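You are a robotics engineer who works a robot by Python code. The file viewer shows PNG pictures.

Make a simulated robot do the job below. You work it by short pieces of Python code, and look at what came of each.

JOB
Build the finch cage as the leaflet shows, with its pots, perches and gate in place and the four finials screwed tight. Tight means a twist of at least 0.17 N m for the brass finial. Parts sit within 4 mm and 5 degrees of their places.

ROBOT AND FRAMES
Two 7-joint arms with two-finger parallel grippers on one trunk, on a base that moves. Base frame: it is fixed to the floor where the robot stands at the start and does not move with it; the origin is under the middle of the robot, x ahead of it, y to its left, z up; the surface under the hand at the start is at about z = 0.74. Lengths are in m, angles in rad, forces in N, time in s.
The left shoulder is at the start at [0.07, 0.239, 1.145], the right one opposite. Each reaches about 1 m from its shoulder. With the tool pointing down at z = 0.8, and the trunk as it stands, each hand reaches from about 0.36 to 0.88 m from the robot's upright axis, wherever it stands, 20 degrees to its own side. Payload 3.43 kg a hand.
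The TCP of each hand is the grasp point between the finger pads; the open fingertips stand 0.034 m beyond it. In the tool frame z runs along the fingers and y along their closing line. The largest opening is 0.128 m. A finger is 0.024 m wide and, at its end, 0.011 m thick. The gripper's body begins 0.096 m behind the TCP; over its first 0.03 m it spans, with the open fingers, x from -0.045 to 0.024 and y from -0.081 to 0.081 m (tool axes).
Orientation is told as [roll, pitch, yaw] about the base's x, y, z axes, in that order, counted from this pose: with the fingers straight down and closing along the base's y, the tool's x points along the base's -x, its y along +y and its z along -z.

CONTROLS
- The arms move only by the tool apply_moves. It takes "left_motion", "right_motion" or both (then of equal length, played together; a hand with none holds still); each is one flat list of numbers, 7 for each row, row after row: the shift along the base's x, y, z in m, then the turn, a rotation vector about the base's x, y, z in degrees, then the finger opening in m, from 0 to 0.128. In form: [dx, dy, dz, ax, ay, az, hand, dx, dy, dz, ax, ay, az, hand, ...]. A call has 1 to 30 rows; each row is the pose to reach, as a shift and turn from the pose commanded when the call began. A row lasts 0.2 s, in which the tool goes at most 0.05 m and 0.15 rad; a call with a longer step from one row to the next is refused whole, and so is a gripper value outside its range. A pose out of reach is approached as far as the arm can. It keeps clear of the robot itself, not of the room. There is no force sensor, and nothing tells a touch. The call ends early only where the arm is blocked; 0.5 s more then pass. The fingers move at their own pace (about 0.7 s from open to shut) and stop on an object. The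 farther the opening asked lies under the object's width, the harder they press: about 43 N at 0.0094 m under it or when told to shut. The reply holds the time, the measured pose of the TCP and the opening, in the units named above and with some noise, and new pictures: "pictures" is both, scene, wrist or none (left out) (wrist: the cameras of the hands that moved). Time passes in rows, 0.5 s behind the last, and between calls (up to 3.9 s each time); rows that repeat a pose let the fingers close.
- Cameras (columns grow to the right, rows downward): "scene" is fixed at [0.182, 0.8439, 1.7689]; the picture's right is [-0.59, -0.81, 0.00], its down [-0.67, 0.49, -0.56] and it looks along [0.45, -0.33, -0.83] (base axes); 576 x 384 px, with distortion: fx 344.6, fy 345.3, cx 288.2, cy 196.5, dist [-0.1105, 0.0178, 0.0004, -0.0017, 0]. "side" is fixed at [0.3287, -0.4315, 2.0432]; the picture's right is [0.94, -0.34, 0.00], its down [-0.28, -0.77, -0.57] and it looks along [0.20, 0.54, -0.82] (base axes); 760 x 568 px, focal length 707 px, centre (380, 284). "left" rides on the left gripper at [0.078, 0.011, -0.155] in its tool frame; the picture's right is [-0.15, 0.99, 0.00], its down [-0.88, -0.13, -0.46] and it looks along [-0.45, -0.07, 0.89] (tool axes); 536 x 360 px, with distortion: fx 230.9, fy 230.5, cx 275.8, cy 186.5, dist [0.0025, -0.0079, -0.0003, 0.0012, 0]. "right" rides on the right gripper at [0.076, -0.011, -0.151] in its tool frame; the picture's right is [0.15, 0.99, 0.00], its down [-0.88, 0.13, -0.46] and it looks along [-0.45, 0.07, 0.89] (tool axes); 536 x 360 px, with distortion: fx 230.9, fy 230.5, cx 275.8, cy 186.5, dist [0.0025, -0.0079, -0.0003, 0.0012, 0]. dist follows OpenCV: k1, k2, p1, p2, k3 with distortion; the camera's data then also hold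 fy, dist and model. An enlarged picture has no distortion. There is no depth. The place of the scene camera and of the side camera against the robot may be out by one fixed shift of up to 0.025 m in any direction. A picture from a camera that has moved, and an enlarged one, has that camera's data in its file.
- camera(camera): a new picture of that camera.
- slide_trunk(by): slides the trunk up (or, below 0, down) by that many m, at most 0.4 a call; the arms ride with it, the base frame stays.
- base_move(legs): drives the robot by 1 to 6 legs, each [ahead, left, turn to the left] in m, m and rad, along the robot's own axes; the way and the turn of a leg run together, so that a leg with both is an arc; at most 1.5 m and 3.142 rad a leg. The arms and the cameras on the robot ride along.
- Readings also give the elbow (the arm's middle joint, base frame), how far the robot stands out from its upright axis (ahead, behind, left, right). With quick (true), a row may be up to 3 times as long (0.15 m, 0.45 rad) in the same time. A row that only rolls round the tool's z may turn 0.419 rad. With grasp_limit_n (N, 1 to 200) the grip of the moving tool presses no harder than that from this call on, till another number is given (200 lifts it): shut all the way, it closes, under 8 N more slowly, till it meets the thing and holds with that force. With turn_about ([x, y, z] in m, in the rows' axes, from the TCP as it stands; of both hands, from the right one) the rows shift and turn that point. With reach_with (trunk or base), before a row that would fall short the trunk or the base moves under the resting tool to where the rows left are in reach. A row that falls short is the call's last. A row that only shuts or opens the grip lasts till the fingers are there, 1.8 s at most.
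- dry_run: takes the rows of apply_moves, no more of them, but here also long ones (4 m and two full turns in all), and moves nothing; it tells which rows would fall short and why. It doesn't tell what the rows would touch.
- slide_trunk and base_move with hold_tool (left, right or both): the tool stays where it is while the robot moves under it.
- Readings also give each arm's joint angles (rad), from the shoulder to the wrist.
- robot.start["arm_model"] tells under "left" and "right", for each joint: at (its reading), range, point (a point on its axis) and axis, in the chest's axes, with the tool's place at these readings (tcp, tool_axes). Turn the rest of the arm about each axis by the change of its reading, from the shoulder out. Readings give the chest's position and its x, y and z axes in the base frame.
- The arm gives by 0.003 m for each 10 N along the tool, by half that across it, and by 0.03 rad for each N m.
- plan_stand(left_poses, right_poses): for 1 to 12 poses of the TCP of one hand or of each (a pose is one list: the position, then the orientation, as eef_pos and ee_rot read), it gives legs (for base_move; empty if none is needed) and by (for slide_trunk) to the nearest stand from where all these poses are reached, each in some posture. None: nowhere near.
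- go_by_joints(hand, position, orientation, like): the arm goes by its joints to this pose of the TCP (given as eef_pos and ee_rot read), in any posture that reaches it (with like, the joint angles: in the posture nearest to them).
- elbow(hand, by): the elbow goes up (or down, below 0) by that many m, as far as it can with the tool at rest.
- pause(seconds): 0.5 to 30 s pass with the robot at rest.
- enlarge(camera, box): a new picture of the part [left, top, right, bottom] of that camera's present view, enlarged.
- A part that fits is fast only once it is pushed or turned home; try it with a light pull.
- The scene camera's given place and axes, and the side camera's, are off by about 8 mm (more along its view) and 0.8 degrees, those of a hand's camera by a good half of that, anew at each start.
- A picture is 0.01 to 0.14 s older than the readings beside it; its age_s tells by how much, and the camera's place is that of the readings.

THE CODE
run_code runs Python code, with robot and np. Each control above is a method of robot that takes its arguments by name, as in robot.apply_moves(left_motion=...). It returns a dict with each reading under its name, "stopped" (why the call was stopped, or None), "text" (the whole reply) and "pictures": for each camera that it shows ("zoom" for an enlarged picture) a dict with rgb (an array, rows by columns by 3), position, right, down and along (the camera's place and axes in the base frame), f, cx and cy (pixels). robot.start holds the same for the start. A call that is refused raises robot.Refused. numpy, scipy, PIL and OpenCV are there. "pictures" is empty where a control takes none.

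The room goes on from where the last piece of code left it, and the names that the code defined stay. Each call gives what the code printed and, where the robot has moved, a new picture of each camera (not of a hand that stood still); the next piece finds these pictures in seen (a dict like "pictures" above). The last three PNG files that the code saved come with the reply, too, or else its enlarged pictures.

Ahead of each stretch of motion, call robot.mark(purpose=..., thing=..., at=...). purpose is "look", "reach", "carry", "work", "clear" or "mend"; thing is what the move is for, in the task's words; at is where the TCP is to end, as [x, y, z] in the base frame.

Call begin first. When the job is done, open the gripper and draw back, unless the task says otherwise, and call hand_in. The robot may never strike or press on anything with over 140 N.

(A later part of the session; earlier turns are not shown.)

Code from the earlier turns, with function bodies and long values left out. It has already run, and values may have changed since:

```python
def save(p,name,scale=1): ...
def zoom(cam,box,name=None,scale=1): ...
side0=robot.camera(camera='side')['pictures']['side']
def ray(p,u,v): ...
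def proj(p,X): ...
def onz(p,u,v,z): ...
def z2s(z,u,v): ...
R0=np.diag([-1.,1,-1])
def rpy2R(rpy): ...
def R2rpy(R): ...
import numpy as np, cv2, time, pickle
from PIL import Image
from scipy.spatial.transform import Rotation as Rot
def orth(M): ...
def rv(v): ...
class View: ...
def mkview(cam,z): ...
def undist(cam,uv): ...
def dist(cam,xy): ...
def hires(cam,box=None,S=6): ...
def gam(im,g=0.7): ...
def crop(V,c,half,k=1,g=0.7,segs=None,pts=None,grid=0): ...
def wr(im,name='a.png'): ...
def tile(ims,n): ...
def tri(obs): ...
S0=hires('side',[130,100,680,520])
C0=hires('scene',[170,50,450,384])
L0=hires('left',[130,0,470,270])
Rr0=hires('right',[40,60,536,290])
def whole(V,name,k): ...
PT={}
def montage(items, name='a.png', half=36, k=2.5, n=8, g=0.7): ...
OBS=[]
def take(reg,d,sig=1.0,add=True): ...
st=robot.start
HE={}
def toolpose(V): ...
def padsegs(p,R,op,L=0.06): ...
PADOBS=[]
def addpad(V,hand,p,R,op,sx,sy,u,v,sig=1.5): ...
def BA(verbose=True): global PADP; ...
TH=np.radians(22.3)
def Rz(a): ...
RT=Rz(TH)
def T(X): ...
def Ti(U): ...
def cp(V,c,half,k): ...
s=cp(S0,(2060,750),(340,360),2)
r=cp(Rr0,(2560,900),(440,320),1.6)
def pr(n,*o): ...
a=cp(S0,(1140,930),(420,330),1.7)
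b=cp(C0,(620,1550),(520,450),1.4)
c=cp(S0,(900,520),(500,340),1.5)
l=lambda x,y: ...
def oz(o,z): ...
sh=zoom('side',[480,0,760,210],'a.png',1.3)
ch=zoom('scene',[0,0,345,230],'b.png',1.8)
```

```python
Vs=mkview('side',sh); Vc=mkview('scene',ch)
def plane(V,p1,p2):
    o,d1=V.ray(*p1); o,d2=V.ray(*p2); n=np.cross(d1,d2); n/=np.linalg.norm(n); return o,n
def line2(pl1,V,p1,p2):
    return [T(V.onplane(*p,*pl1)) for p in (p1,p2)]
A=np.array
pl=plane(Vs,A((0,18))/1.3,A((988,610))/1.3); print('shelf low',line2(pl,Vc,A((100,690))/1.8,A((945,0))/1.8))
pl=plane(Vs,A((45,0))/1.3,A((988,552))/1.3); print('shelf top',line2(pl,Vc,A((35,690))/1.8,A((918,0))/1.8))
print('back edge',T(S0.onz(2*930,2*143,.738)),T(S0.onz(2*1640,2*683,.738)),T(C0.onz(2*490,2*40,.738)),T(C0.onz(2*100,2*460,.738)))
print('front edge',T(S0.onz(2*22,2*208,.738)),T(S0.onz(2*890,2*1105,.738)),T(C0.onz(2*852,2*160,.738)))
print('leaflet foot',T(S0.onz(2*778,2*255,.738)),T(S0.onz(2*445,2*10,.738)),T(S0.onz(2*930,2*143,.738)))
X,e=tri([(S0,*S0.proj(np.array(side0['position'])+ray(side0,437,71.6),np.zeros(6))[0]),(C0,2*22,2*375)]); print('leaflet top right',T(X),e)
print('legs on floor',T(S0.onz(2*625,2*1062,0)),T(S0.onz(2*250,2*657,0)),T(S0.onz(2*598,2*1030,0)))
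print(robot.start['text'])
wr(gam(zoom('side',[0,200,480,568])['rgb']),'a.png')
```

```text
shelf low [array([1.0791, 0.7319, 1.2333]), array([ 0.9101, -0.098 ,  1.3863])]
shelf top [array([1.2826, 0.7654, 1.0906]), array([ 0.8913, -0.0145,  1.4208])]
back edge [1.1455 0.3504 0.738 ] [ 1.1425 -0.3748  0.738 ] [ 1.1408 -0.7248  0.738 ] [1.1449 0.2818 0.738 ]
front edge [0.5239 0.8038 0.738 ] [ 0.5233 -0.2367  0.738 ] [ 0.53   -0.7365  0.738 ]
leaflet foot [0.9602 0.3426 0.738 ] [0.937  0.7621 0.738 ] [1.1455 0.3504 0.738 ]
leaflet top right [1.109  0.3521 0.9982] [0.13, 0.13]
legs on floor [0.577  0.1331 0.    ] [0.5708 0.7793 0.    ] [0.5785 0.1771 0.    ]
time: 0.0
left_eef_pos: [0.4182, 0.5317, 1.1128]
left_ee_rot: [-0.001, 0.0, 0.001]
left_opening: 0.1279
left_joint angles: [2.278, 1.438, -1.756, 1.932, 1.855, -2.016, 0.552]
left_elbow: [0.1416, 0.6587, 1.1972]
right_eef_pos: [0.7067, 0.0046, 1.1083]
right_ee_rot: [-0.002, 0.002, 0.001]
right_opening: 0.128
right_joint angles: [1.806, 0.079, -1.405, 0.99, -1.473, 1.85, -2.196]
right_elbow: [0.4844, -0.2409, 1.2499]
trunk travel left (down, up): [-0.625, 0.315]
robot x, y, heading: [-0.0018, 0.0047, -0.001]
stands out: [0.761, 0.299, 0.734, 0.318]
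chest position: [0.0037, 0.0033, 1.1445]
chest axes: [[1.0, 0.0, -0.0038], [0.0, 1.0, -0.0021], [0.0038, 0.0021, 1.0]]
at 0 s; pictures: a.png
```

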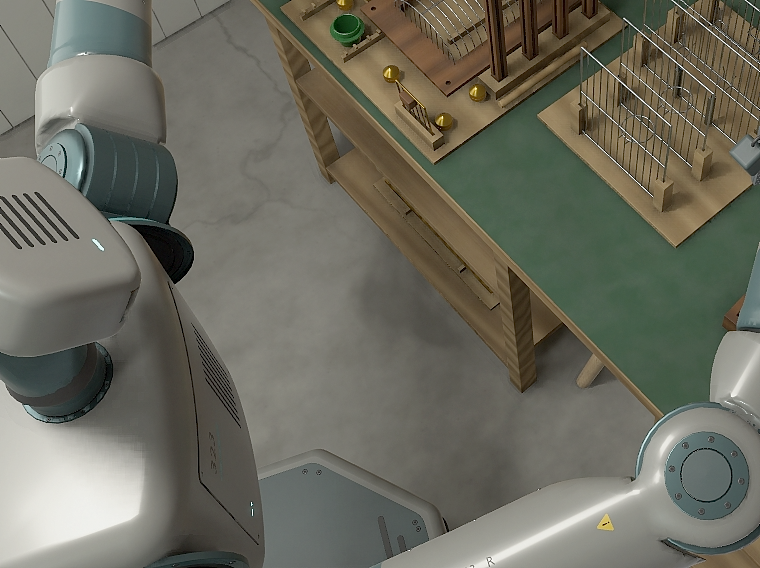

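```python
for uw in (1.15,1.19):
    P=[T(Vc.onplane(*(A(p)/1.8),Ti([uw,0,0]),Ti([1,0,0]))) for p in ((190,148),(455,3))]; z=np.mean([p[2] for p in P]); print(uw,P)
    print([T(Vc.onz(*(A(p)/1.8),z)) for p in ((35,690),(918,0))],[T(Vs.onz(*(A(p)/1.3),z)) for p in ((45,0),(988,552))])
print('wall foot',T(Vc.onz(*(A((648,533))/1.8),.75)),T(Vs.onz(*(A((88,635))/1.3),.75)))
print(tri([(Vc,*(A((648,533))/1.8)),(Vs,*(A((88,635))/1.3))]), T(tri([(Vc,*(A((648,533))/1.8)),(Vs,*(A((88,635))/1.3))])[0]))
for h in ('left','right'):
    m=robot.start['arm_model'][h]; P=A(m['point']); print(h,np.linalg.norm(P[3]-P[1]),np.linalg.norm(P[5]-P[3]),np.linalg.norm(A(m['tcp'])-P[5]))
```

```text
1.15 [array([1.15  , 0.4598, 1.4519]), array([1.15  , 0.2327, 1.4527])]
[array([0.8607, 0.7378, 1.4523]), array([0.8551, 0.0506, 1.4523])] [array([0.8516, 0.0311, 1.4523]), array([ 0.8596, -0.385 ,  1.4523])]
1.19 [array([1.19  , 0.4446, 1.4325]), array([1.19  , 0.2038, 1.4334])]
[array([0.8833, 0.7392, 1.433 ]), array([0.8773, 0.0107, 1.433 ])] [array([0.8751, 0.0491, 1.433 ]), array([ 0.8834, -0.3806,  1.433 ])]
wall foot [1.1807 0.195  0.75  ] [1.1737 0.1556 0.75  ]
(array([1.0489, 0.6203, 0.7114]), [0.87, 0.87]) [1.2058 0.1759 0.7114]
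left 0.42958896633875504 0.3381646640321842 0.2360061228019307
right 0.4296644970206405 0.3381150248066477 0.2360058050133513
at 0 s; pictures: none, as the robot has not moved
```

```python
pl=plane(Vs,A((193,150))/1.3,A((88,635))/1.3); print('cloth edge',line2(pl,Vc,A((578,308))/1.8,A((648,533))/1.8))
lib2=r'''
AM=robot.start['arm_model']
def fk(h,q,full=False):
    m=AM[h]; R=np.eye(3); t=np.zeros(3); P=[];Z=[]
    for i in range(7):
        a=np.array(m['axis'][i]); a/=np.linalg.norm(a); p=np.array(m['point'][i])
        P.append(R@p+t); Z.append(R@a)
        Ri=rv(a*(q[i]-m['at'][i])); t=t+R@(p-Ri@p); R=R@Ri
    tcp=R@np.array(m['tcp'])+t; Rt=R@orth(np.array(m['tool_axes']).T)
    return (tcp,Rt,np.array(P),np.array(Z)) if full else (tcp,Rt)
def ik(h,p,R,q0,it=80,w=0.15):
    q=np.array(q0,float); lo,hi=np.array(AM[h]['range']).T; mid=(lo+hi)/2; half=(hi-lo)/2
    for k in range(it):
        t,Rt,P,Z=fk(h,q,True); e=np.r_[p-t,0.3*Rot.from_matrix(R@Rt.T).as_rotvec()]
        J=np.vstack([np.cross(Z,t-P).T,0.3*Z.T]); Ji=J.T@np.linalg.inv(J@J.T+1e-4*np.eye(6))
        g=-w*((q-mid)/half)**5*(k<it-8)
        dq=Ji@e+(np.eye(7)-Ji@J)@g; dq*=min(1,0.3/max(np.abs(dq).max(),1e-9)); q=np.clip(q+dq,lo,hi)
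    t,Rt=fk(h,q); return q,np.linalg.norm(np.r_[p-t,0.3*Rot.from_matrix(R@Rt.T).as_rotvec()]),np.minimum(q-lo,hi-q)
def Rtab(psi,roll=0,pitch=0):  # tool orientation in the base frame; psi = yaw in the table frame (deg); roll, pitch about the yawed axes
    return Rz(TH+np.radians(psi))@rv([np.radians(roll),0,0])@rv([0,np.radians(pitch),0])@R0
'''
open('lib2.py','w').write(lib2); exec(lib2)
ch_p=A(st['chest position']); ch_R=A(st['chest axes']).T
ims=[]
for h,V in (('right',S0),('left',C0)):
    t,Rt,P,Z=fk(h,st[h+'_joint angles'],True); W=ch_p+P@ch_R.T; print(h,ch_p+ch_R@t-st[h+'_eef_pos'],W[3],W[5])
    ax=ch_R@Z[5]; e1=np.cross(ax,[0,0,1]); segs=[]
    for off in (-.04,.04):
        cc=[W[5]+off*ax+0.045*(np.cos(a)*e1+np.sin(a)*A([0,0,1])) for a in np.linspace(0,2*np.pi,25)]; segs+=list(zip(cc[:-1],cc[1:]))
    ims.append(crop(V,V.proj(W[5])[0],350,0.9,segs=segs))
wr(tile(ims,2))
TG={'grid':((1.0175,.055,.90),-90),'p1':((.70,.281,.955),0),'p4':((.88,.281,.955),0),'s1':((.885,-.451,.96),4.4),'s2':((.706,-.465,.96),4.4),'s3':((.686,-.225,.96),4.4),
'w4':((.955,.055,.88),-90),'endR':((.795,-.458,1.09),4.4),'back':((.876,-.331,1.09),94),'blue':((.755,.592,.80),0),'green':((.583,.5,.80),0),'gate':((.556,.297,.84),0),'perch':((.76,.25,.775),0),'f4':((.616,.558,.785),0),'pot':((.795,-.43,.86),-86),'fin':((.885,-.451,1.0),-50)}
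qL=[1.6,0.8,-1.6,1.3,1.6,-1.4,0]
for (su,sv,hd,zc) in [(.22,-.12,-30,1.25),(.22,-.16,-30,1.25),(.22,-.17,-20,1.25),(.2,-.12,-40,1.25)]:
    Rc=Rz(TH+np.radians(hd)); pc=Ti([su,sv,zc]); o=[]
    for n,(U,psi) in TG.items():
        q,e,m=ik('left',Rc.T@(Ti(U)-pc),Rc.T@Rtab(psi),qL,50); o.append(f'{n}:{"X" if e>.002 else ""}{m.min():.2f}(j{m.argmin()+1})')
    print(su,sv,hd,zc,' '.join(o))
```

```text
cloth edge [array([1.2003, 0.1745, 1.1135]), array([1.2058, 0.1764, 0.7131])]
right [-0.0049 -0.0026  0.0022] [ 0.4859 -0.2403  1.2503] [0.7012 0.002  1.3466]
left [-0.0054 -0.0008  0.0023] [0.1406 0.6606 1.1978] [0.4125 0.5306 1.3511]
0.22 -0.12 -30 1.25 grid:0.62(j6) p1:0.23(j4) p4:0.66(j6) s1:0.51(j6) s2:0.54(j2) s3:0.29(j4) w4:0.66(j6) endR:0.45(j6) back:X0.00(j7) blue:0.28(j3) green:0.35(j3) gate:0.09(j4) perch:0.53(j4) f4:0.30(j3) pot:0.60(j6) fin:0.47(j6)
0.22 -0.16 -30 1.25 grid:0.62(j6) p1:0.30(j4) p4:0.68(j6) s1:0.52(j6) s2:0.56(j6) s3:0.21(j4) w4:0.68(j6) endR:0.47(j6) back:X0.00(j7) blue:0.20(j3) green:0.33(j3) gate:0.18(j4) perch:0.59(j4) f4:0.32(j3) pot:0.61(j6) fin:0.49(j6)
0.22 -0.17 -20 1.25 grid:0.59(j6) p1:0.35(j4) p4:0.58(j6) s1:0.42(j2) s2:0.43(j2) s3:0.32(j4) w4:0.63(j6) endR:0.45(j6) back:0.00(j7) blue:0.64(j5) green:0.58(j3) gate:0.19(j4) perch:0.65(j4) f4:0.48(j3) pot:0.51(j2) fin:0.42(j2)
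0.2 -0.12 -40 1.25 grid:0.66(j6) p1:0.27(j4) p4:0.64(j2) s1:0.52(j6) s2:0.55(j6) s3:0.20(j4) w4:0.74(j6) endR:0.45(j6) back:X0.00(j7) blue:0.36(j2) green:0.19(j2) gate:0.15(j4) perch:0.56(j4) f4:0.15(j2) pot:0.62(j6) fin:0.48(j6)
at 0 s; pictures: a.png
```

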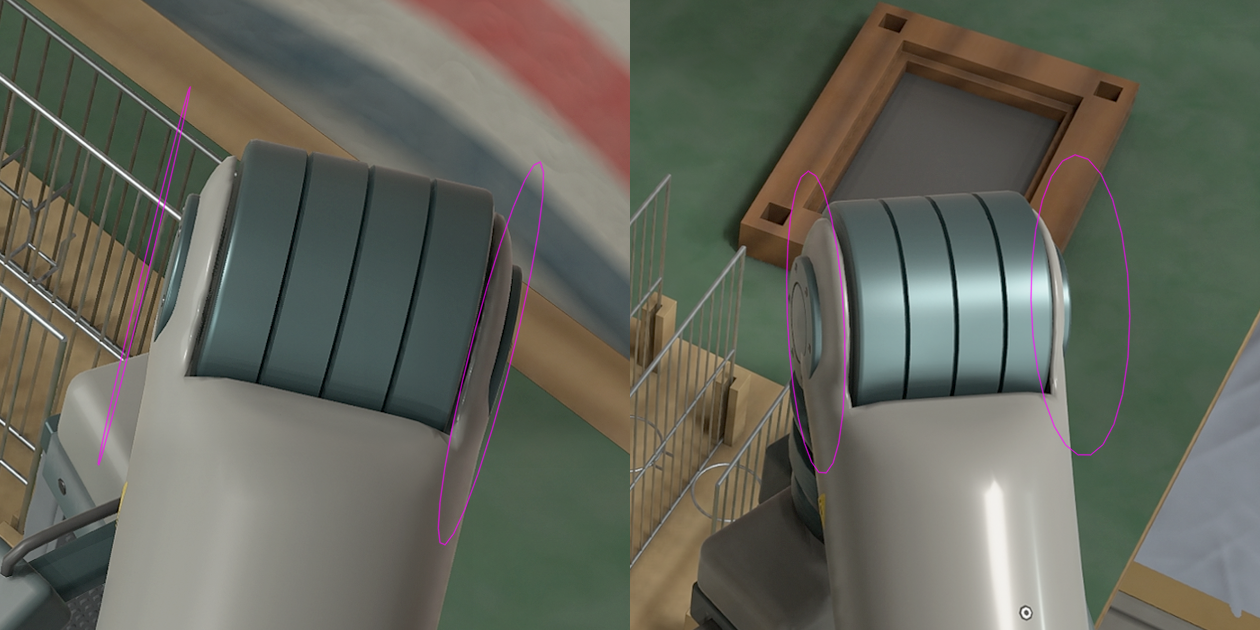

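```python
lib3=r'''
class St: pass
CUR=St(); CUR.r=dict(robot.start); CUR.op={'left':0.128,'right':0.128}
def upd(r,show=True):
    CUR.r.update({k:v for k,v in r.items() if k!='pictures'})
    if r.get('stopped'): print('STOPPED:',r['stopped'])
    return r
def pose(h): return np.array(CUR.r[h+'_eef_pos']),rpy2R(CUR.r[h+'_ee_rot'])
def ang(R): return np.degrees(Rot.from_matrix(RT.T@R@R0.T).as_euler('xyz'))
def rep(hs=('left',)):
    for h in hs:
        p,R=pose(h); print(h,'t=%.1f'%CUR.r['time'],'T',T(p),'rpy',ang(R).round(2),'op',CUR.r[h+'_opening'],'q',CUR.r[h+'_joint angles'],'elb',T(CUR.r[h+'_elbow']).round(3),'chest z',CUR.r['chest position'][2])
def slerp(Ra,Rb,s): return rv(s*Rot.from_matrix(Rb@Ra.T).as_rotvec())@Ra
def dense(p0,R0_,op0,wps,vmax=0.04,wmax=0.12):
    # wps: dicts p,R,op,r (blend radius),v (m per row). Returns dense samples with a time in rows
    P=[p0];Rs=[R0_];O=[op0];Vm=[];rad=[0]
    for w in wps:
        P.append(np.array(w.get('p',P[-1]),float)); Rs.append(w.get('R',Rs[-1])); O.append(w.get('op',O[-1])); Vm.append(w.get('v',vmax)); rad.append(w.get('r',0.03))
    n=len(wps); ang_=[np.linalg.norm(Rot.from_matrix(Rs[i+1]@Rs[i].T).as_rotvec()) for i in range(n)]
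    L=[max(np.linalg.norm(P[i+1]-P[i]),1e-6) for i in range(n)]
    fa=[0]*n; fb=[0]*n
    for i in range(1,n):
        fb[i-1]=min(rad[i]/L[i-1],0.5); fa[i]=min(rad[i]/L[i],0.5)
    def at(i,s): return P[i]+(P[i+1]-P[i])*s,slerp(Rs[i],Rs[i+1],s),O[i]+(O[i+1]-O[i])*s
    S=[]
    for i in range(n):
        for s in np.linspace(fa[i],1-fb[i],40): S.append(at(i,s)+(Vm[i],))
        if i<n-1:
            for t in np.linspace(0,1,22)[1:-1]:
                a=at(i,1-fb[i]*(1-t)); b=at(i+1,fa[i+1]*t)
                S.append((a[0]+(b[0]-a[0])*t,slerp(a[1],b[1],t),a[2]+(b[2]-a[2])*t,1/((1-t)/Vm[i]+t/Vm[i+1])))
    tt=[0]
    for a,b in zip(S[:-1],S[1:]):
        tt.append(tt[-1]+max(np.linalg.norm(b[0]-a[0])/b[3],np.linalg.norm(Rot.from_matrix(b[1]@a[1].T).as_rotvec())/wmax,abs(b[2]-a[2])/0.035,1e-6))
    return S,np.array(tt)
def sample(S,tt,N):
    w=np.ones(N)
    if N>=4: w[0]=0.5; w[-1]=0.4
    ts=np.cumsum(w)/w.sum()*tt[-1]; out=[]
    for t in ts:
        j=int(np.clip(np.searchsorted(tt,t)-1,0,len(S)-2)); s=np.clip((t-tt[j])/(tt[j+1]-tt[j]),0,1); a,b=S[j],S[j+1]
        out.append((a[0]+(b[0]-a[0])*s,slerp(a[1],b[1],s),a[2]+(b[2]-a[2])*s))
    return out
CMD={}
def start_pose(h): return CMD[h] if h in CMD else pose(h)
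def mkrows(seq,p0,R0_): return [float(x) for p,R,o in seq for x in (*(p-p0),*np.degrees(Rot.from_matrix(R@R0_.T).as_rotvec()),min(max(o,0),0.128))]
def plan(left=None,right=None,vmax=0.04,wmax=0.12):
    D={h:dense(*start_pose(h),CUR.op[h],w,vmax,wmax) for h,w in (('left',left),('right',right)) if w}
    Tm=max(d[1][-1] for d in D.values()); N=int(np.ceil(Tm-1e-6)); N=max(1,N)
    if N>=3: N=int(np.ceil(Tm+1.1))
    return {h:sample(*d,N) for h,d in D.items()}
def play(seqs,dry=False,**kw):
    N=len(next(iter(seqs.values())))
    if dry:
        k=int(np.ceil(N/30)); a={h+'_motion':mkrows(s[::-1][::k][::-1],*start_pose(h)) for h,s in seqs.items()}
        print(N,'rows;',robot.dry_run(**a)['text']); return
    nch=int(np.ceil(N/30)); cuts=np.linspace(0,N,nch+1).round().astype(int)
    for a_,b_ in zip(cuts[:-1],cuts[1:]):
        a={h+'_motion':mkrows(s[a_:b_],*start_pose(h)) for h,s in seqs.items()}
        r=upd(robot.apply_moves(**a,pictures='none',**kw))
        for h,s in seqs.items(): CMD[h]=(s[b_-1][0].copy(),s[b_-1][1].copy()); CUR.op[h]=s[b_-1][2]
        if r['stopped']:
            print(r['text'][:600])
            for h in seqs: CMD.pop(h,None)
            return r
    return r
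def go(left=None,right=None,dry=False,vmax=0.04,wmax=0.12,**kw): return play(plan(left,right,vmax,wmax),dry,**kw)
def W(U=None,R=None,**k):
    d=dict(k)
    if U is not None: d['p']=Ti(U)
    if R is not None: d['R']=R
    return d
def grip(h,op,**kw):
    r=upd(robot.apply_moves(**{h+'_motion':[0,0,0,0,0,0,op]},pictures='none',**kw)); CUR.op[h]=op; return r
def err(h):
    p,R=pose(h); pc,Rc=CMD[h]; return (T(p-pc)*1000).round(2),np.degrees(T(Rot.from_matrix(R@Rc.T).as_rotvec())).round(2)
def mark(purpose,thing,U): robot.mark(purpose=purpose,thing=thing,at=[round(float(x),4) for x in Ti(U)])
'''
open('lib3.py','w').write(lib3); exec(lib3)
mark('reach','floor grid',(1.0175,.055,.90))
upd(robot.slide_trunk(by=0.12,hold_tool='both')); rep(('left','right'))
x,y,hd=CUR.r['robot x, y, heading']; tg=Ti([.22,-.16,0]); dth=TH+np.radians(-30)-hd
d=Rz(hd).T@(tg-[x,y,0]); Vm=np.array([[np.sin(dth),-(1-np.cos(dth))],[1-np.cos(dth),np.sin(dth)]])/dth; al=np.linalg.solve(Vm,d[:2]); print(al,dth)
r=upd(robot.base_move(legs=[[float(al[0]),float(al[1]),float(dth)]])); print(r['text']); rep(('left','right'))
```

```text
left t=2.5 T [0.5881 0.3336 1.1111] rpy [ -0.06   0.11 -22.13] op 0.1279 q [2.091, 1.541, -1.848, 2.054, 1.698, -1.777, 0.525] elb [0.358 0.574 1.275] chest z 1.2619
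right t=2.5 T [ 0.6553 -0.2644  1.1079] rpy [ -0.11   0.17 -22.24] op 0.128 q [1.646, 0.129, -1.461, 1.134, -1.555, 1.71, -2.131] elb [ 0.36  -0.43   1.298] chest z 1.2619
[ 0.2703 -0.0511] -0.13339035240356334
time: 5.1
left_eef_pos: [0.7455, 0.4041, 1.1108]
left_ee_rot: [-0.002, 0.003, -0.129]
left_opening: 0.1279
left_joint angles: [2.093, 1.539, -1.848, 2.053, 1.698, -1.778, 0.525]
left_elbow: [0.4596, 0.5768, 1.2765]
right_eef_pos: [0.9629, -0.1569, 1.1058]
right_ee_rot: [-0.001, 0.004, -0.133]
right_opening: 0.128
right_joint angles: [1.646, 0.129, -1.461, 1.134, -1.555, 1.71, -2.131]
right_elbow: [0.718, -0.3962, 1.2987]
trunk travel left (down, up): [-0.743, 0.197]
robot x, y, heading: [0.2642, -0.0693, -0.132]
stands out: [0.762, 0.299, 0.741, 0.337]
chest position: [0.2654, -0.0679, 1.2623]
chest axes: [[0.9914, -0.1308, -0.0045], [0.1308, 0.9914, -0.002], [0.0048, 0.0014, 1.0]]
left t=5.1 T [0.8431 0.091  1.1108] rpy [ -0.11   0.17 -29.69] op 0.1279 q [2.093, 1.539, -1.848, 2.053, 1.698, -1.778, 0.525] elb [0.644 0.359 1.276] chest z 1.2623
right t=5.1 T [ 0.8313 -0.5105  1.1058] rpy [ -0.06   0.23 -29.92] op 0.128 q [1.646, 0.129, -1.461, 1.134, -1.555, 1.71, -2.131] elb [ 0.514 -0.639  1.299] chest z 1.2623
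at 5 s; pictures: scene, right, left, side
```

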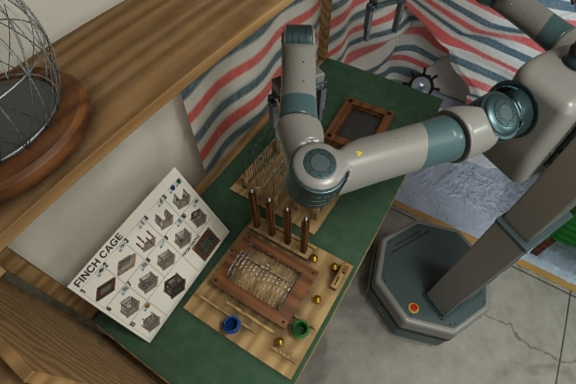

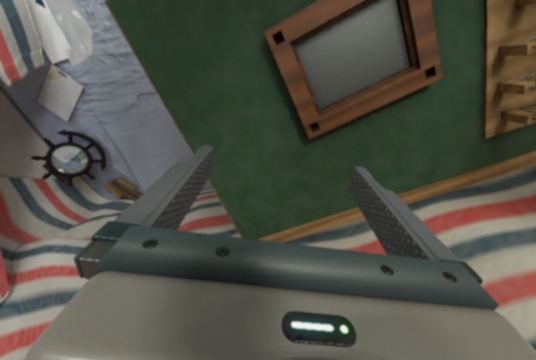

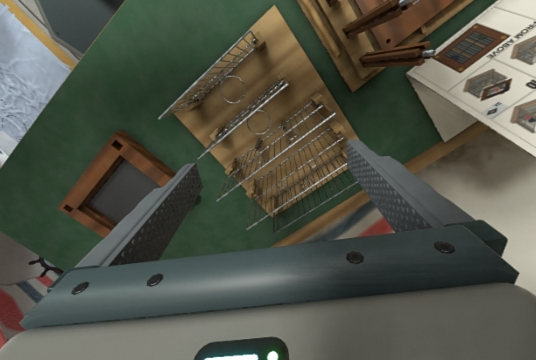

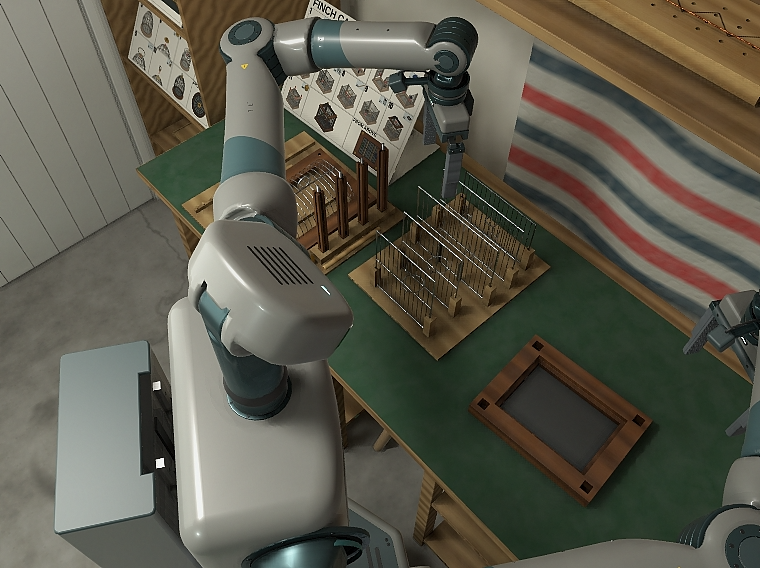

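```python
L1=hires('left',[50,0,440,260]); R1=hires('right',[250,0,536,150]); S1=hires('side',[400,110,760,510]); C1=hires('scene',[320,0,420,160])
for h,V in (('left',L1),('right',R1)):
    p,R=pose(h); print(R.T@(V.p0-p),(R.T@V.R0).ravel())
def pm(lst,name,**k):
    return montage([(n+' '+lab,V,V.proj(PT[n])[0]) for lab,V,ns in lst for n in ns],name,**k)
PT['s3']=PT['s2']+PT['s4']-PT['s1']
PT['w1a']=Ti([0.7353,0.1406,0.9318]); PT['w2a']=Ti([0.8098,0.1396,0.9327]); PT['w4b']=Ti([.9535,-.0575,.9322]); PT['w5b']=Ti([1.0165,-.047,.892]); PT['r4']=Ti([1.04,-.089,.744])
reg=pm([('L',L1,['b2','b3','s2','s3','r1','r2','w1a','w1b','w2a','w2b','w3a','w3b','w4a','w4b','w5b','p3','p4','h4']),('R',R1,['b1','b2','b4','s1','s2','s4','r4']),('S',S1,['b4','s3','s4','w4b','w5b','r4']),('C',C1,['b3','s3'])],'a.png',half=40,k=2.5,n=7)
```

```text
[ 0.078   0.0112 -0.1558] [-0.1476 -0.881  -0.4495  0.989  -0.1311 -0.0678  0.0009 -0.4545  0.8907]
[ 0.0768 -0.0114 -0.1541] [ 0.1482 -0.8802 -0.4509  0.989   0.133   0.0655  0.0023 -0.4556  0.8902]
at 5 s; pictures: a.png
```

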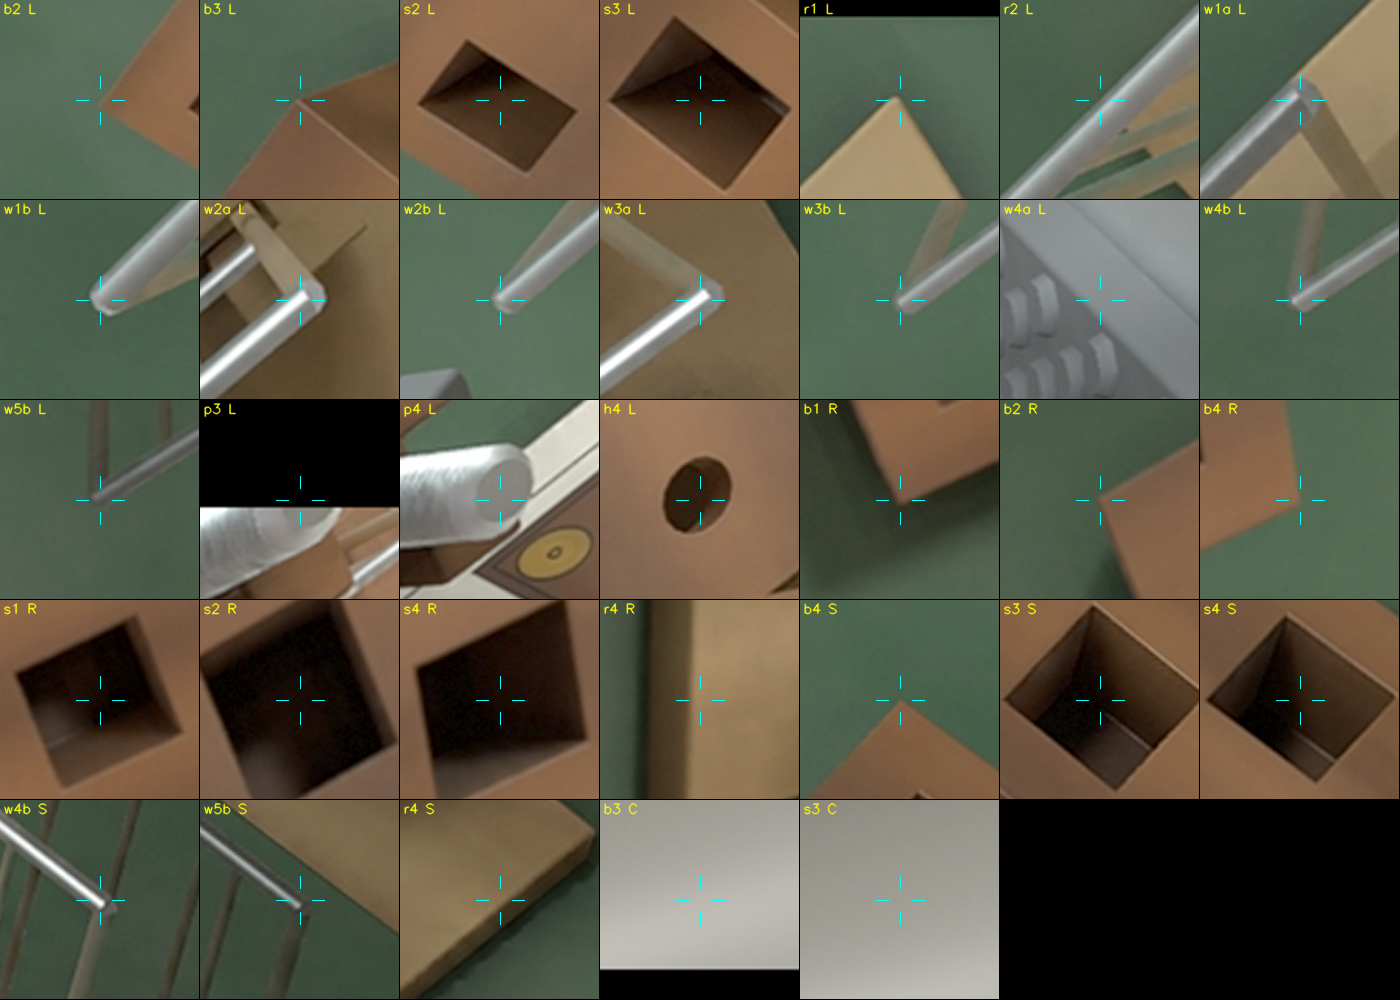

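```python
_=take(reg,{'b2 L':(100,105),'b3 L':(296,101),'s2 L':(497,106.5),'s3 L':(700,104),'r1 L':(895,96),'w1a L':(1302,97),'w1b L':(107,299),'w2a L':(308,297),'w2b L':(508,299),'w3a L':(707,297),'w3b L':(906,302),'w4b L':(1301,300),'w5b L':(97,499),'p4 L':(503,489),'h4 L':(698,494),'b1 R':(902,503),'b2 R':(1100,499),'b4 R':(1301,504),'s1 R':(98.5,701.5),'s2 R':(299,704),'s4 R':(501,703),'b4 S':(901,701),'s3 S':(1104,697),'s4 S':(1302,700),'w4b S':(105,904),'w5b S':(300,906)})
for h in ('left','right'):
    V=mkview(h,robot.start['pictures'][h]); Rt=rpy2R(st[h+'_ee_rot']); print(Rt.T@(V.p0-st[h+'_eef_pos']),(Rt.T@V.R0).ravel(),V.p0,(L0 if h=='left' else Rr0).p0)
names=BA()
for n in names: print(n,T(PT[n]),end='; ')
```

```text
[ 0.0775  0.011  -0.1547] [-0.1466 -0.8815 -0.4488  0.9892 -0.1305 -0.0667  0.0002 -0.4537  0.8912] [0.3407 0.5428 1.2675] [0.3407 0.5428 1.2675]
[ 0.0768 -0.0118 -0.1505] [ 0.1466 -0.88   -0.4518  0.9892  0.1296  0.0685 -0.0018 -0.457   0.8895] [ 0.6302 -0.007   1.259 ] [ 0.6302 -0.007   1.259 ]
side [-8.2749 -0.0745 -2.1983 -9.6711  6.5261 -4.4975] sd [1.9 2.2 2.2 1.3 1.3 1. ]
scene [ 1.0579  0.5723 -5.8573  3.8524 -6.6578  0.1372] sd [1.6 1.6 2.4 1.3 1.5 1.2]
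left [3.7954 2.2484 6.739  0.2565 0.8152 4.353 ] sd [0.3 0.6 2.  1.5 1.3 1. ]
right [ -6.699    1.3987 -11.2363   1.1681  -1.6363   0.4882] sd [0.4 0.6 2.1 1.8 1.5 0.9]
pad [11.5734 -0.3584  0.2061] cost 25.800166149357686 137
view noise [[-0.   -0.07  0.01  0.28 -0.05 -0.54]
 [-0.    0.05 -0.1  -0.02  0.03  0.11]
 [-0.02  0.07  0.04 -0.26 -0.01  0.59]
 [ 0.04 -0.04  0.06  0.03  0.06 -0.07]]
big: [('b2', 'scene', [0.9, 2.1])]
h1 [0.6371 0.5069 0.768 ]; h2 [0.6397 0.3276 0.7541]; h3 [0.8768 0.5099 0.7745]; h4 [0.8794 0.3306 0.7609]; t1 [0.5396 0.6247 0.744 ]; t2 [0.9188 0.627  0.7438]; t3 [0.5415 0.2356 0.7438]; r1 [0.7044 0.2018 0.7438]; r2 [ 0.7017 -0.0876  0.7439]; w1a [0.7356 0.1409 0.9316]; w1b [ 0.7343 -0.0263  0.9315]; w2a [0.8104 0.1403 0.9319]; w2b [ 0.8092 -0.0269  0.9313]; w3a [0.881  0.1695 0.9319]; w3b [ 0.8791 -0.0572  0.9317]; w4a [0.955  0.1691 0.9318]; w5a [1.0172 0.1571 0.8917]; p1 [0.7007 0.2814 0.9751]; p2 [0.7608 0.2818 0.9751]; p3 [0.8203 0.2818 0.9749]; p4 [0.8803 0.2824 0.9751]; b1 [ 0.9069 -0.4692  0.7703]; b2 [ 0.6878 -0.4863  0.7703]; b3 [ 0.6663 -0.2078  0.7703]; s1 [ 0.8856 -0.4508  0.7703]; s2 [ 0.7061 -0.4649  0.7703]; c1 [0.6223 0.5215 0.7672]; c2 [0.6251 0.3127 0.7519]; c3 [0.8911 0.5251 0.7759]; w4b [ 0.9539 -0.0579  0.9317]; w5b [ 1.0163 -0.0473  0.8917]; b4 [ 0.885  -0.1902  0.7703]; s4 [ 0.8667 -0.2117  0.7703]; T1 [ 0.5302 -0.7474  0.7307]; s3 [ 0.6873 -0.2256  0.7703];
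at 5 s; pictures: none, as the robot has not moved
```

```python
GC=A([1.0168,0.0549])
mark('reach','floor grid',(*GC,.893))
sq=plan(left=[W((*GC,1.01),Rtab(-90.2),op=0.034,r=0.04),W((*GC,.94),v=0.025)])
play(sq,dry=True)
r=play(sq); rep(); print(err('left'))
HEL={'left':[],'right':[]}
def snap(h,box=None,S=6):
    V=hires(h,box,S); p,R=pose(h); V.tp=p; V.tR=R; V.op=CUR.r[h+'_opening']; HEL[h].append((R.T@(V.p0-p),R.T@V.R0)); return V
L2=snap('left',[130,60,440,280]); print(HEL['left'][-1])
p,R=toolpose(L2)
gseg=[(Ti([1.0172,.1571,.8917]),Ti([1.0163,-.0473,.8917]))]
wr(crop(L2,L2.proj(p+R@[0,0,.03])[0],(800,550),0.8,segs=padsegs(p,R,L2.op)+gseg,pts=[Ti([.995,.0673,.819]),Ti([.995,.0412,.819])]))
```

```text
13 rows; every row is in reach
left t=9.2 T [1.0139 0.0544 0.9434] rpy [ -0.23  -0.11 -90.42] op 0.034 q [1.705, 1.187, -1.99, 1.438, 1.663, -1.285, -0.829] elb [0.748 0.252 1.275] chest z 1.2627
(array([-2.95, -0.55,  3.4 ]), array([-0.11,  0.23, -0.22]))
(array([ 0.0767,  0.0104, -0.1548]), array([[-0.1451, -0.8809, -0.4505],
       [ 0.9894, -0.1302, -0.0641],
       [-0.0022, -0.455 ,  0.8905]]))
at 9 s; pictures: scene, left, side, a.png
```

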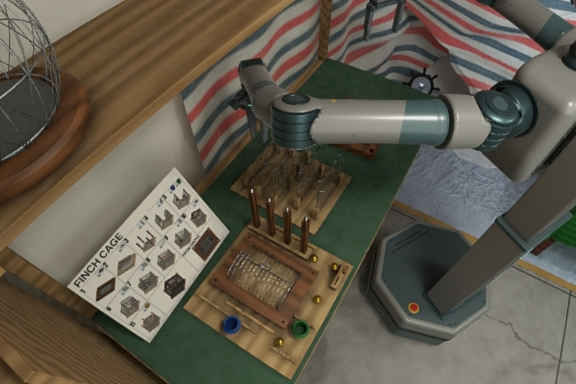

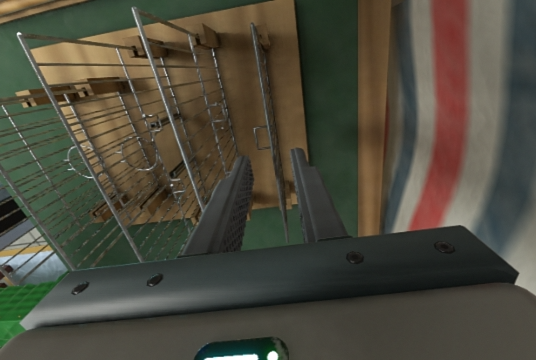

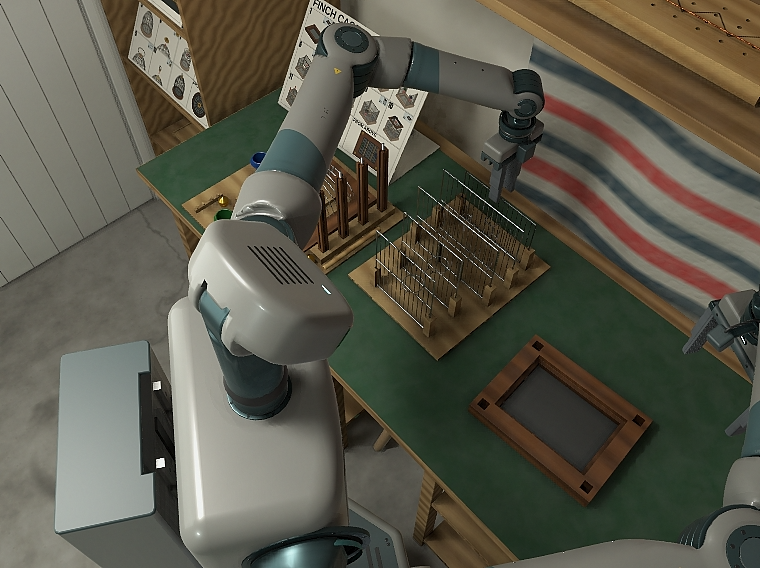

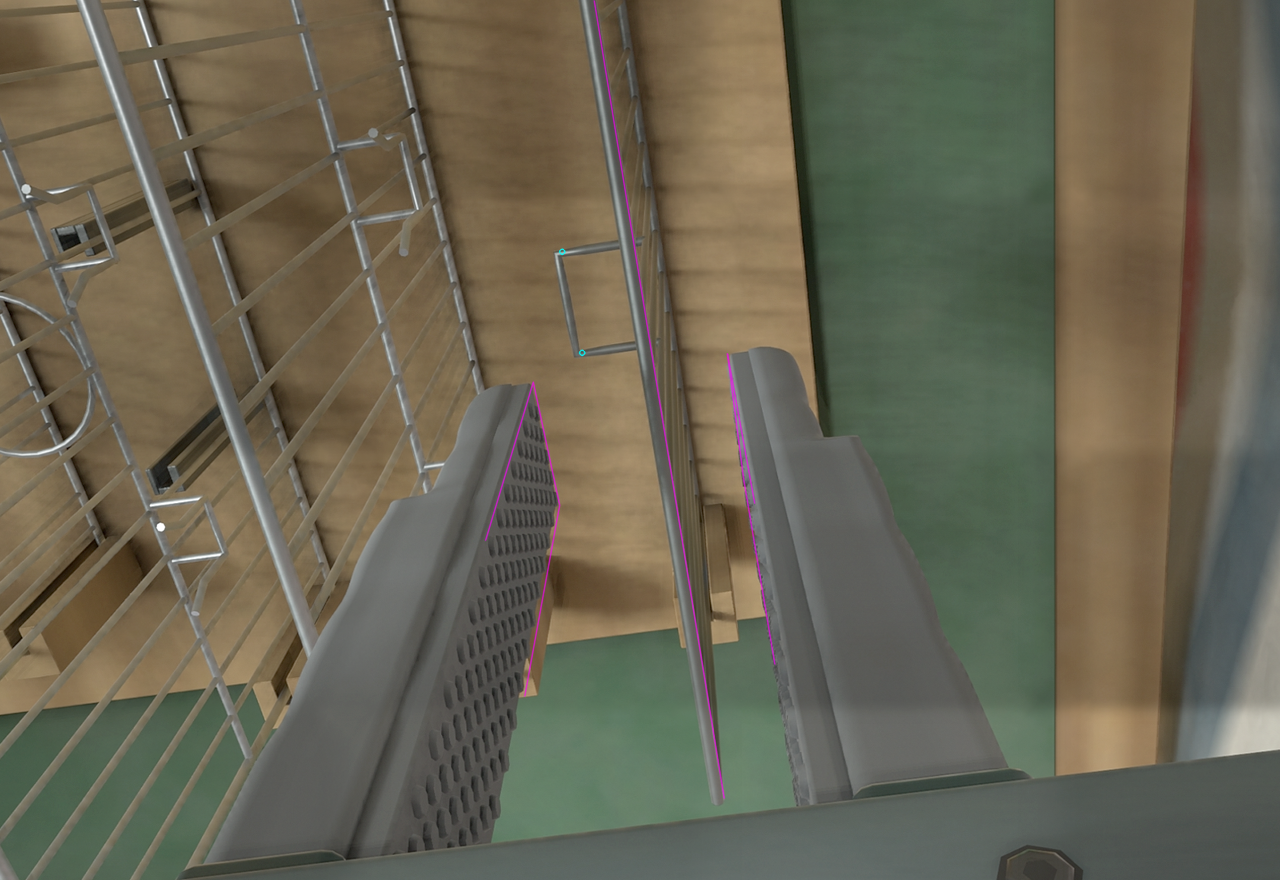

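```python
def sub(cam,X,half=30):
    # quick sharp view round 3D points
    v=mkview(cam,robot.camera(camera=cam)['pictures'][cam]); p,R=v.pose(); c=(np.atleast_2d(X)-p)@R; uv=dist(cam,c[:,:2]/c[:,2:])
    return hires(cam,[*(uv.min(0)-half),*(uv.max(0)+half)])
L2w=hires('left',[0,0,330,260]); print(L2w.p0-L2.p0)
S2=sub('side',p)
reg=pm([('L',L2w,['w3a','w4a','w5a','w5b','w3b'])],'a.png',half=50,k=2,n=5)
a1=np.array(Image.open('a.png'))
pc=[p+R@[sx*.0116,sy*(L2.op/2-.00036),.0342] for sy in (-1,1) for sx in (1,-1)]
reg2=montage([(f'pad{i}',L2,L2.proj(x)[0]) for i,x in enumerate(pc)],'b.png',half=50,k=2,n=5)
wr(tile([a1,np.array(Image.open('b.png'))],1),'a.png')
wr(crop(S2,S2.proj(p+R@[0,0,-.01])[0],180,2.2,segs=padsegs(p,R,L2.op)),'b.png')
```

```text
[0. 0. 0.]
at 9 s; pictures: a.png, b.png
```

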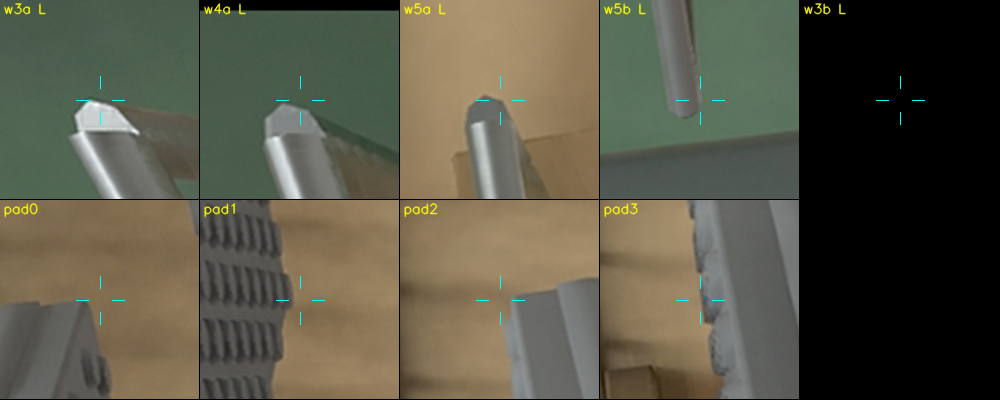

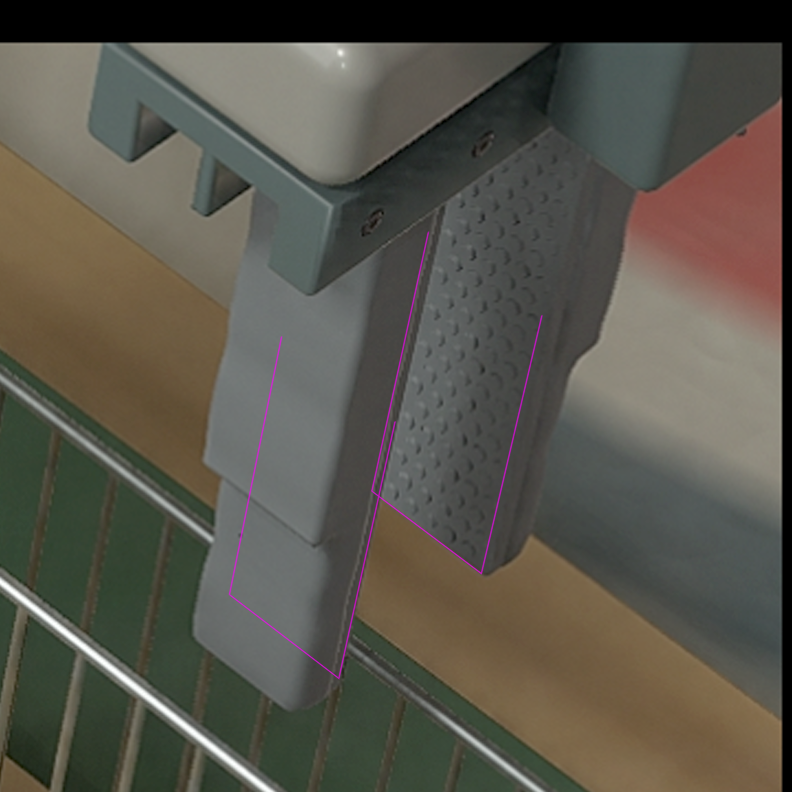

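```python
def meanHE(h):
    t=np.mean([x[0] for x in HEL[h]],0); R=orth(np.mean([x[1] for x in HEL[h]],0)); return t,R
for h,s_,t_ in (('left',-1,[.0776,.0111,-.155]),('right',1,[.0764,-.0114,-.151])):
    a_,b_=np.radians(8.48),np.radians(27.03); rt=A([s_*np.sin(a_),np.cos(a_),0]); al=A([-np.sin(b_)*np.cos(a_),s_*np.sin(b_)*np.sin(a_),np.cos(b_)])
    HE[h]=(A(t_),np.stack([rt,np.cross(al,rt),al],1)); print(HE[h][1].ravel())
PADOBS[:]=[(V,h,*toolpose(V),op,sx,sy,u,v,s_) for V,h,p_,R_,op,sx,sy,u,v,s_ in PADOBS]
_=take(reg,dict(w3a=(102,132),w4a=(293,136),w5a=(490,123),w5b=(682,104)),sig=2.5)
p,R=toolpose(L2)
o=take(reg2,dict(pad0=(85,103),pad2=(510,94)),add=False)
addpad(L2,'left',p,R,.034,1,-1,*o['pad0'][1:]); addpad(L2,'left',p,R,.034,1,1,*o['pad2'][1:])
addpad(S2,'left',p,R,.034,-1,1,*cp(S2,S2.proj(p+R@[0,0,-.01])[0],180,2.2)(484,575)[1:])
names=BA()
for n in ['w5a','w5b','w3a','w4a','s1','s2','s3','s4','p1','p4','t3']: print(n,T(PT[n]),end='; ')
print(T(p),ang(R))
```

```text
[-0.1475 -0.881  -0.4495  0.9891 -0.1314 -0.067   0.     -0.4545  0.8908]
[ 0.1475 -0.881  -0.4495  0.9891  0.1314  0.067   0.     -0.4545  0.8908]
side [ -9.4391  -1.9215  -5.1146 -10.3788   6.5395  -3.8211] sd [1.7 2.  1.4 1.2 1.1 0.9]
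scene [ 0.2465  0.2809 -8.6429  3.9398 -5.3249  0.0541] sd [1.5 1.6 1.5 1.3 1.4 1.1]
left [ 4.0796  2.3809  4.0705  0.6791 -0.1634  4.3943] sd [0.3 0.5 1.  1.3 1.1 1. ]
right [ -6.662    1.6675 -14.2435   1.8752  -2.6141   0.7627] sd [0.3 0.6 1.1 1.6 1.3 0.9]
pad [11.7704  0.6811  0.3597] cost 31.54586314705645 151
view noise [[ 0.02 -0.08  0.01  0.33  0.05 -0.43]
 [ 0.05 -0.   -0.06  0.08  0.21  0.1 ]
 [-0.2   0.12  0.2  -0.31 -0.29  0.63]
 [-0.05 -0.05  0.07  0.05 -0.18 -0.3 ]
 [ 0.03 -0.04 -0.17  0.01  0.02 -0.  ]]
big: [('b2', 'scene', [0.9, 2.2]), ('w5b', 'left', [2.2, 1.3])]
w5a [1.0165 0.1574 0.8933]; w5b [ 1.0151 -0.0471  0.8937]; w3a [0.88   0.1699 0.9339]; w4a [0.9541 0.1694 0.9338]; s1 [ 0.8841 -0.4509  0.7726]; s2 [ 0.7044 -0.4648  0.7727]; s3 [ 0.6859 -0.2255  0.7726]; s4 [ 0.8652 -0.2117  0.7726]; p1 [0.6998 0.282  0.9771]; p4 [0.8795 0.2829 0.9771]; t3 [0.5402 0.2361 0.7458]; [1.0136 0.0533 0.9432] [ -0.1111  -0.1679 -90.2887]
at 9 s; pictures: none, as the robot has not moved
```

```python
def sync(h,V=None):
    p,R=pose(h)
    if V is not None:
        p2,R2=toolpose(V); p=(p+p2)/2; R=slerp(R,R2,.5)
    CMD[h]=(p,R)
sync('left',L2)
GC=A([1.0158,0.0551])
go(left=[W((*GC,.895),Rtab(-90.3),op=0.022,v=0.02)]); rep(); print(err('left'))
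grip('left',0.0); rep(); print(err('left'))
mark('carry','floor grid',(.68,-.27,1.05))
go(left=[W((*GC,.985),v=0.025)]); rep(); print(err('left'))
p,R=pose('left'); S3=sub('side',[p+R@[.11,0,0],p+R@[-.11,0,0],p+R@[.11,0,.15],p+R@[-.11,0,.15]],10)
def rect(p,R,pts): 
    q=[p+R@A(a) for a in pts]; return list(zip(q,q[1:]+q[:1]))
gl=[(.1022,0,.0015),(-.1022,0,.0015),(-.1022,0,.1465),(.1022,0,.1465)]
wr(crop(S3,S3.proj(p+R@[0,0,.07])[0],360,1.3,segs=rect(p,R,gl)))
```

```text
left t=10.8 T [1.0167 0.0572 0.8959] rpy [  0.     0.29 -90.31] op 0.0219 q [1.606, 1.161, -1.986, 1.391, 1.653, -1.192, -0.843] elb [0.757 0.241 1.256] chest z 1.2627
(array([0.94, 2.07, 0.9 ]), array([ 0.29, -0.  , -0.01]))
left t=11.4 T [1.0162 0.0571 0.8961] rpy [  0.     0.17 -90.31] op 0.0023 q [1.606, 1.161, -1.986, 1.391, 1.653, -1.194, -0.843] elb [0.758 0.242 1.258] chest z 1.2628
(array([0.36, 1.98, 1.1 ]), array([ 0.17, -0.  , -0.01]))
left t=12.9 T [1.0155 0.0562 0.9819] rpy [  0.     0.17 -90.31] op 0.0023 q [1.756, 1.203, -1.944, 1.45, 1.658, -1.379, -0.829] elb [0.745 0.258 1.286] chest z 1.2624
(array([-0.34,  1.08, -3.1 ]), array([ 0.17, -0.  , -0.01]))
at 13 s; pictures: scene, left, side, a.png
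```

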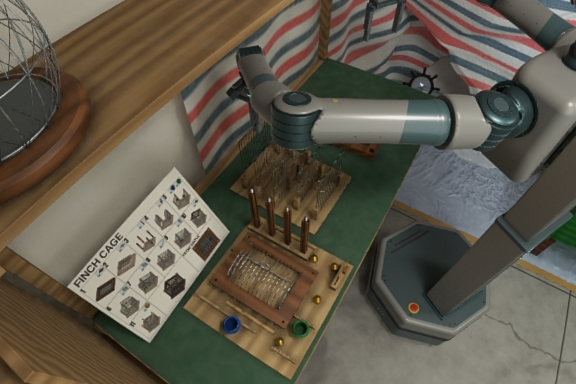

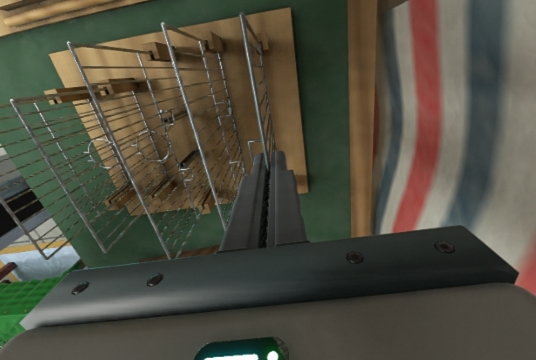

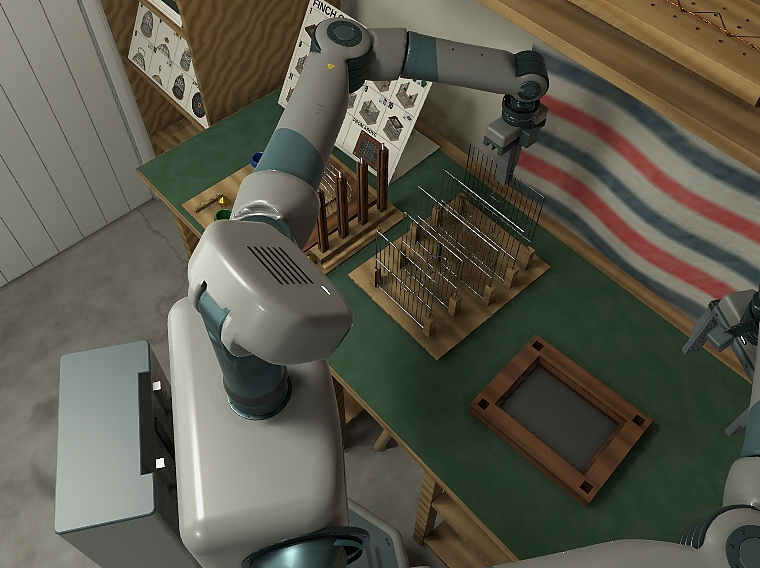

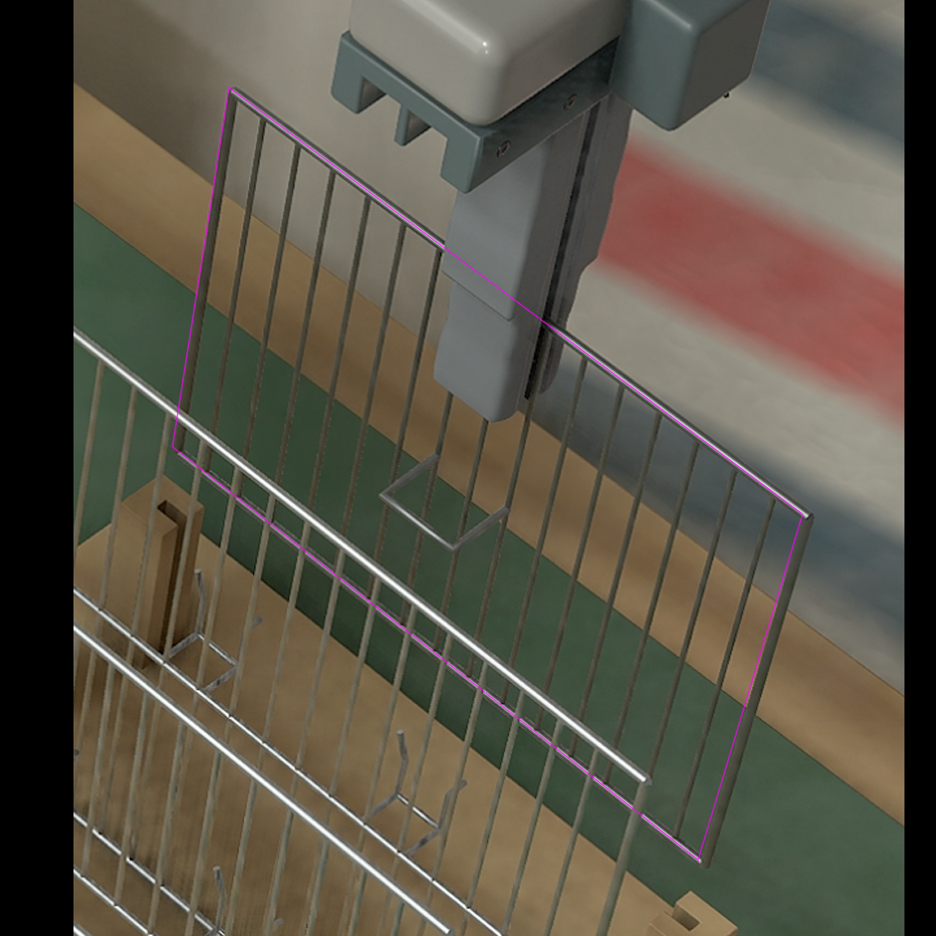

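```python
def boxpts(lo,hi,n=5):
    g=np.stack(np.meshgrid(*[np.linspace(a,b,n) for a,b in zip(lo,hi)]),-1).reshape(-1,3); return g
def handpts(op):
    return np.vstack([boxpts([-.012,op/2,-.096],[.012,op/2+.012,.034],5),boxpts([-.012,-op/2-.012,-.096],[.012,-op/2,.034],5),boxpts([-.045,-.081,-.17],[.024,.081,-.096],6),boxpts([.05,-.03,-.18],[.105,.03,-.135],3),boxpts([-.04,-.04,-.275],[.04,.04,-.17],3)])
from scipy.spatial import cKDTree
gridpts=boxpts([-.105,0,0],[.103,0,.148],12)
bailL=A([-.0015,-.021,.074]); RL=Rtab(-30,-45); RR=Rtab(-30,45); B=Ti([.74,-.33,1.04])
pL=B-RL@bailL; pR=B-RR@[0,0,.07]
sync('right')
sq=plan(left=[W((1.01,-.17,1.095),r=0.05),dict(p=pL,R=RL)],right=[dict(p=pR,R=RR,op=0.026)])
print([round(cKDTree(pr_+handpts(o2)@R2.T).query(pl_+np.vstack([gridpts,handpts(o1)])@R1_.T)[0].min(),3) for (pl_,R1_,o1),(pr_,R2,o2) in zip(sq['left'],sq['right'])])
print([round(float((T(pl_+gridpts@R1_.T))[:,2].min()),3) for (pl_,R1_,o1) in sq['left']])
play(sq,dry=True)
```

```text
[np.float64(0.409), np.float64(0.372), np.float64(0.337), np.float64(0.303), np.float64(0.272), np.float64(0.245), np.float64(0.218), np.float64(0.2), np.float64(0.186), np.float64(0.173), np.float64(0.161), np.float64(0.148), np.float64(0.133), np.float64(0.115), np.float64(0.095), np.float64(0.075), np.float64(0.055), np.float64(0.047)]
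[0.845, 0.862, 0.879, 0.896, 0.913, 0.93, 0.94, 0.94, 0.938, 0.937, 0.938, 0.94, 0.943, 0.948, 0.954, 0.961, 0.969, 0.973]
18 rows; every row is in reach
at 13 s; pictures: scene, side
```

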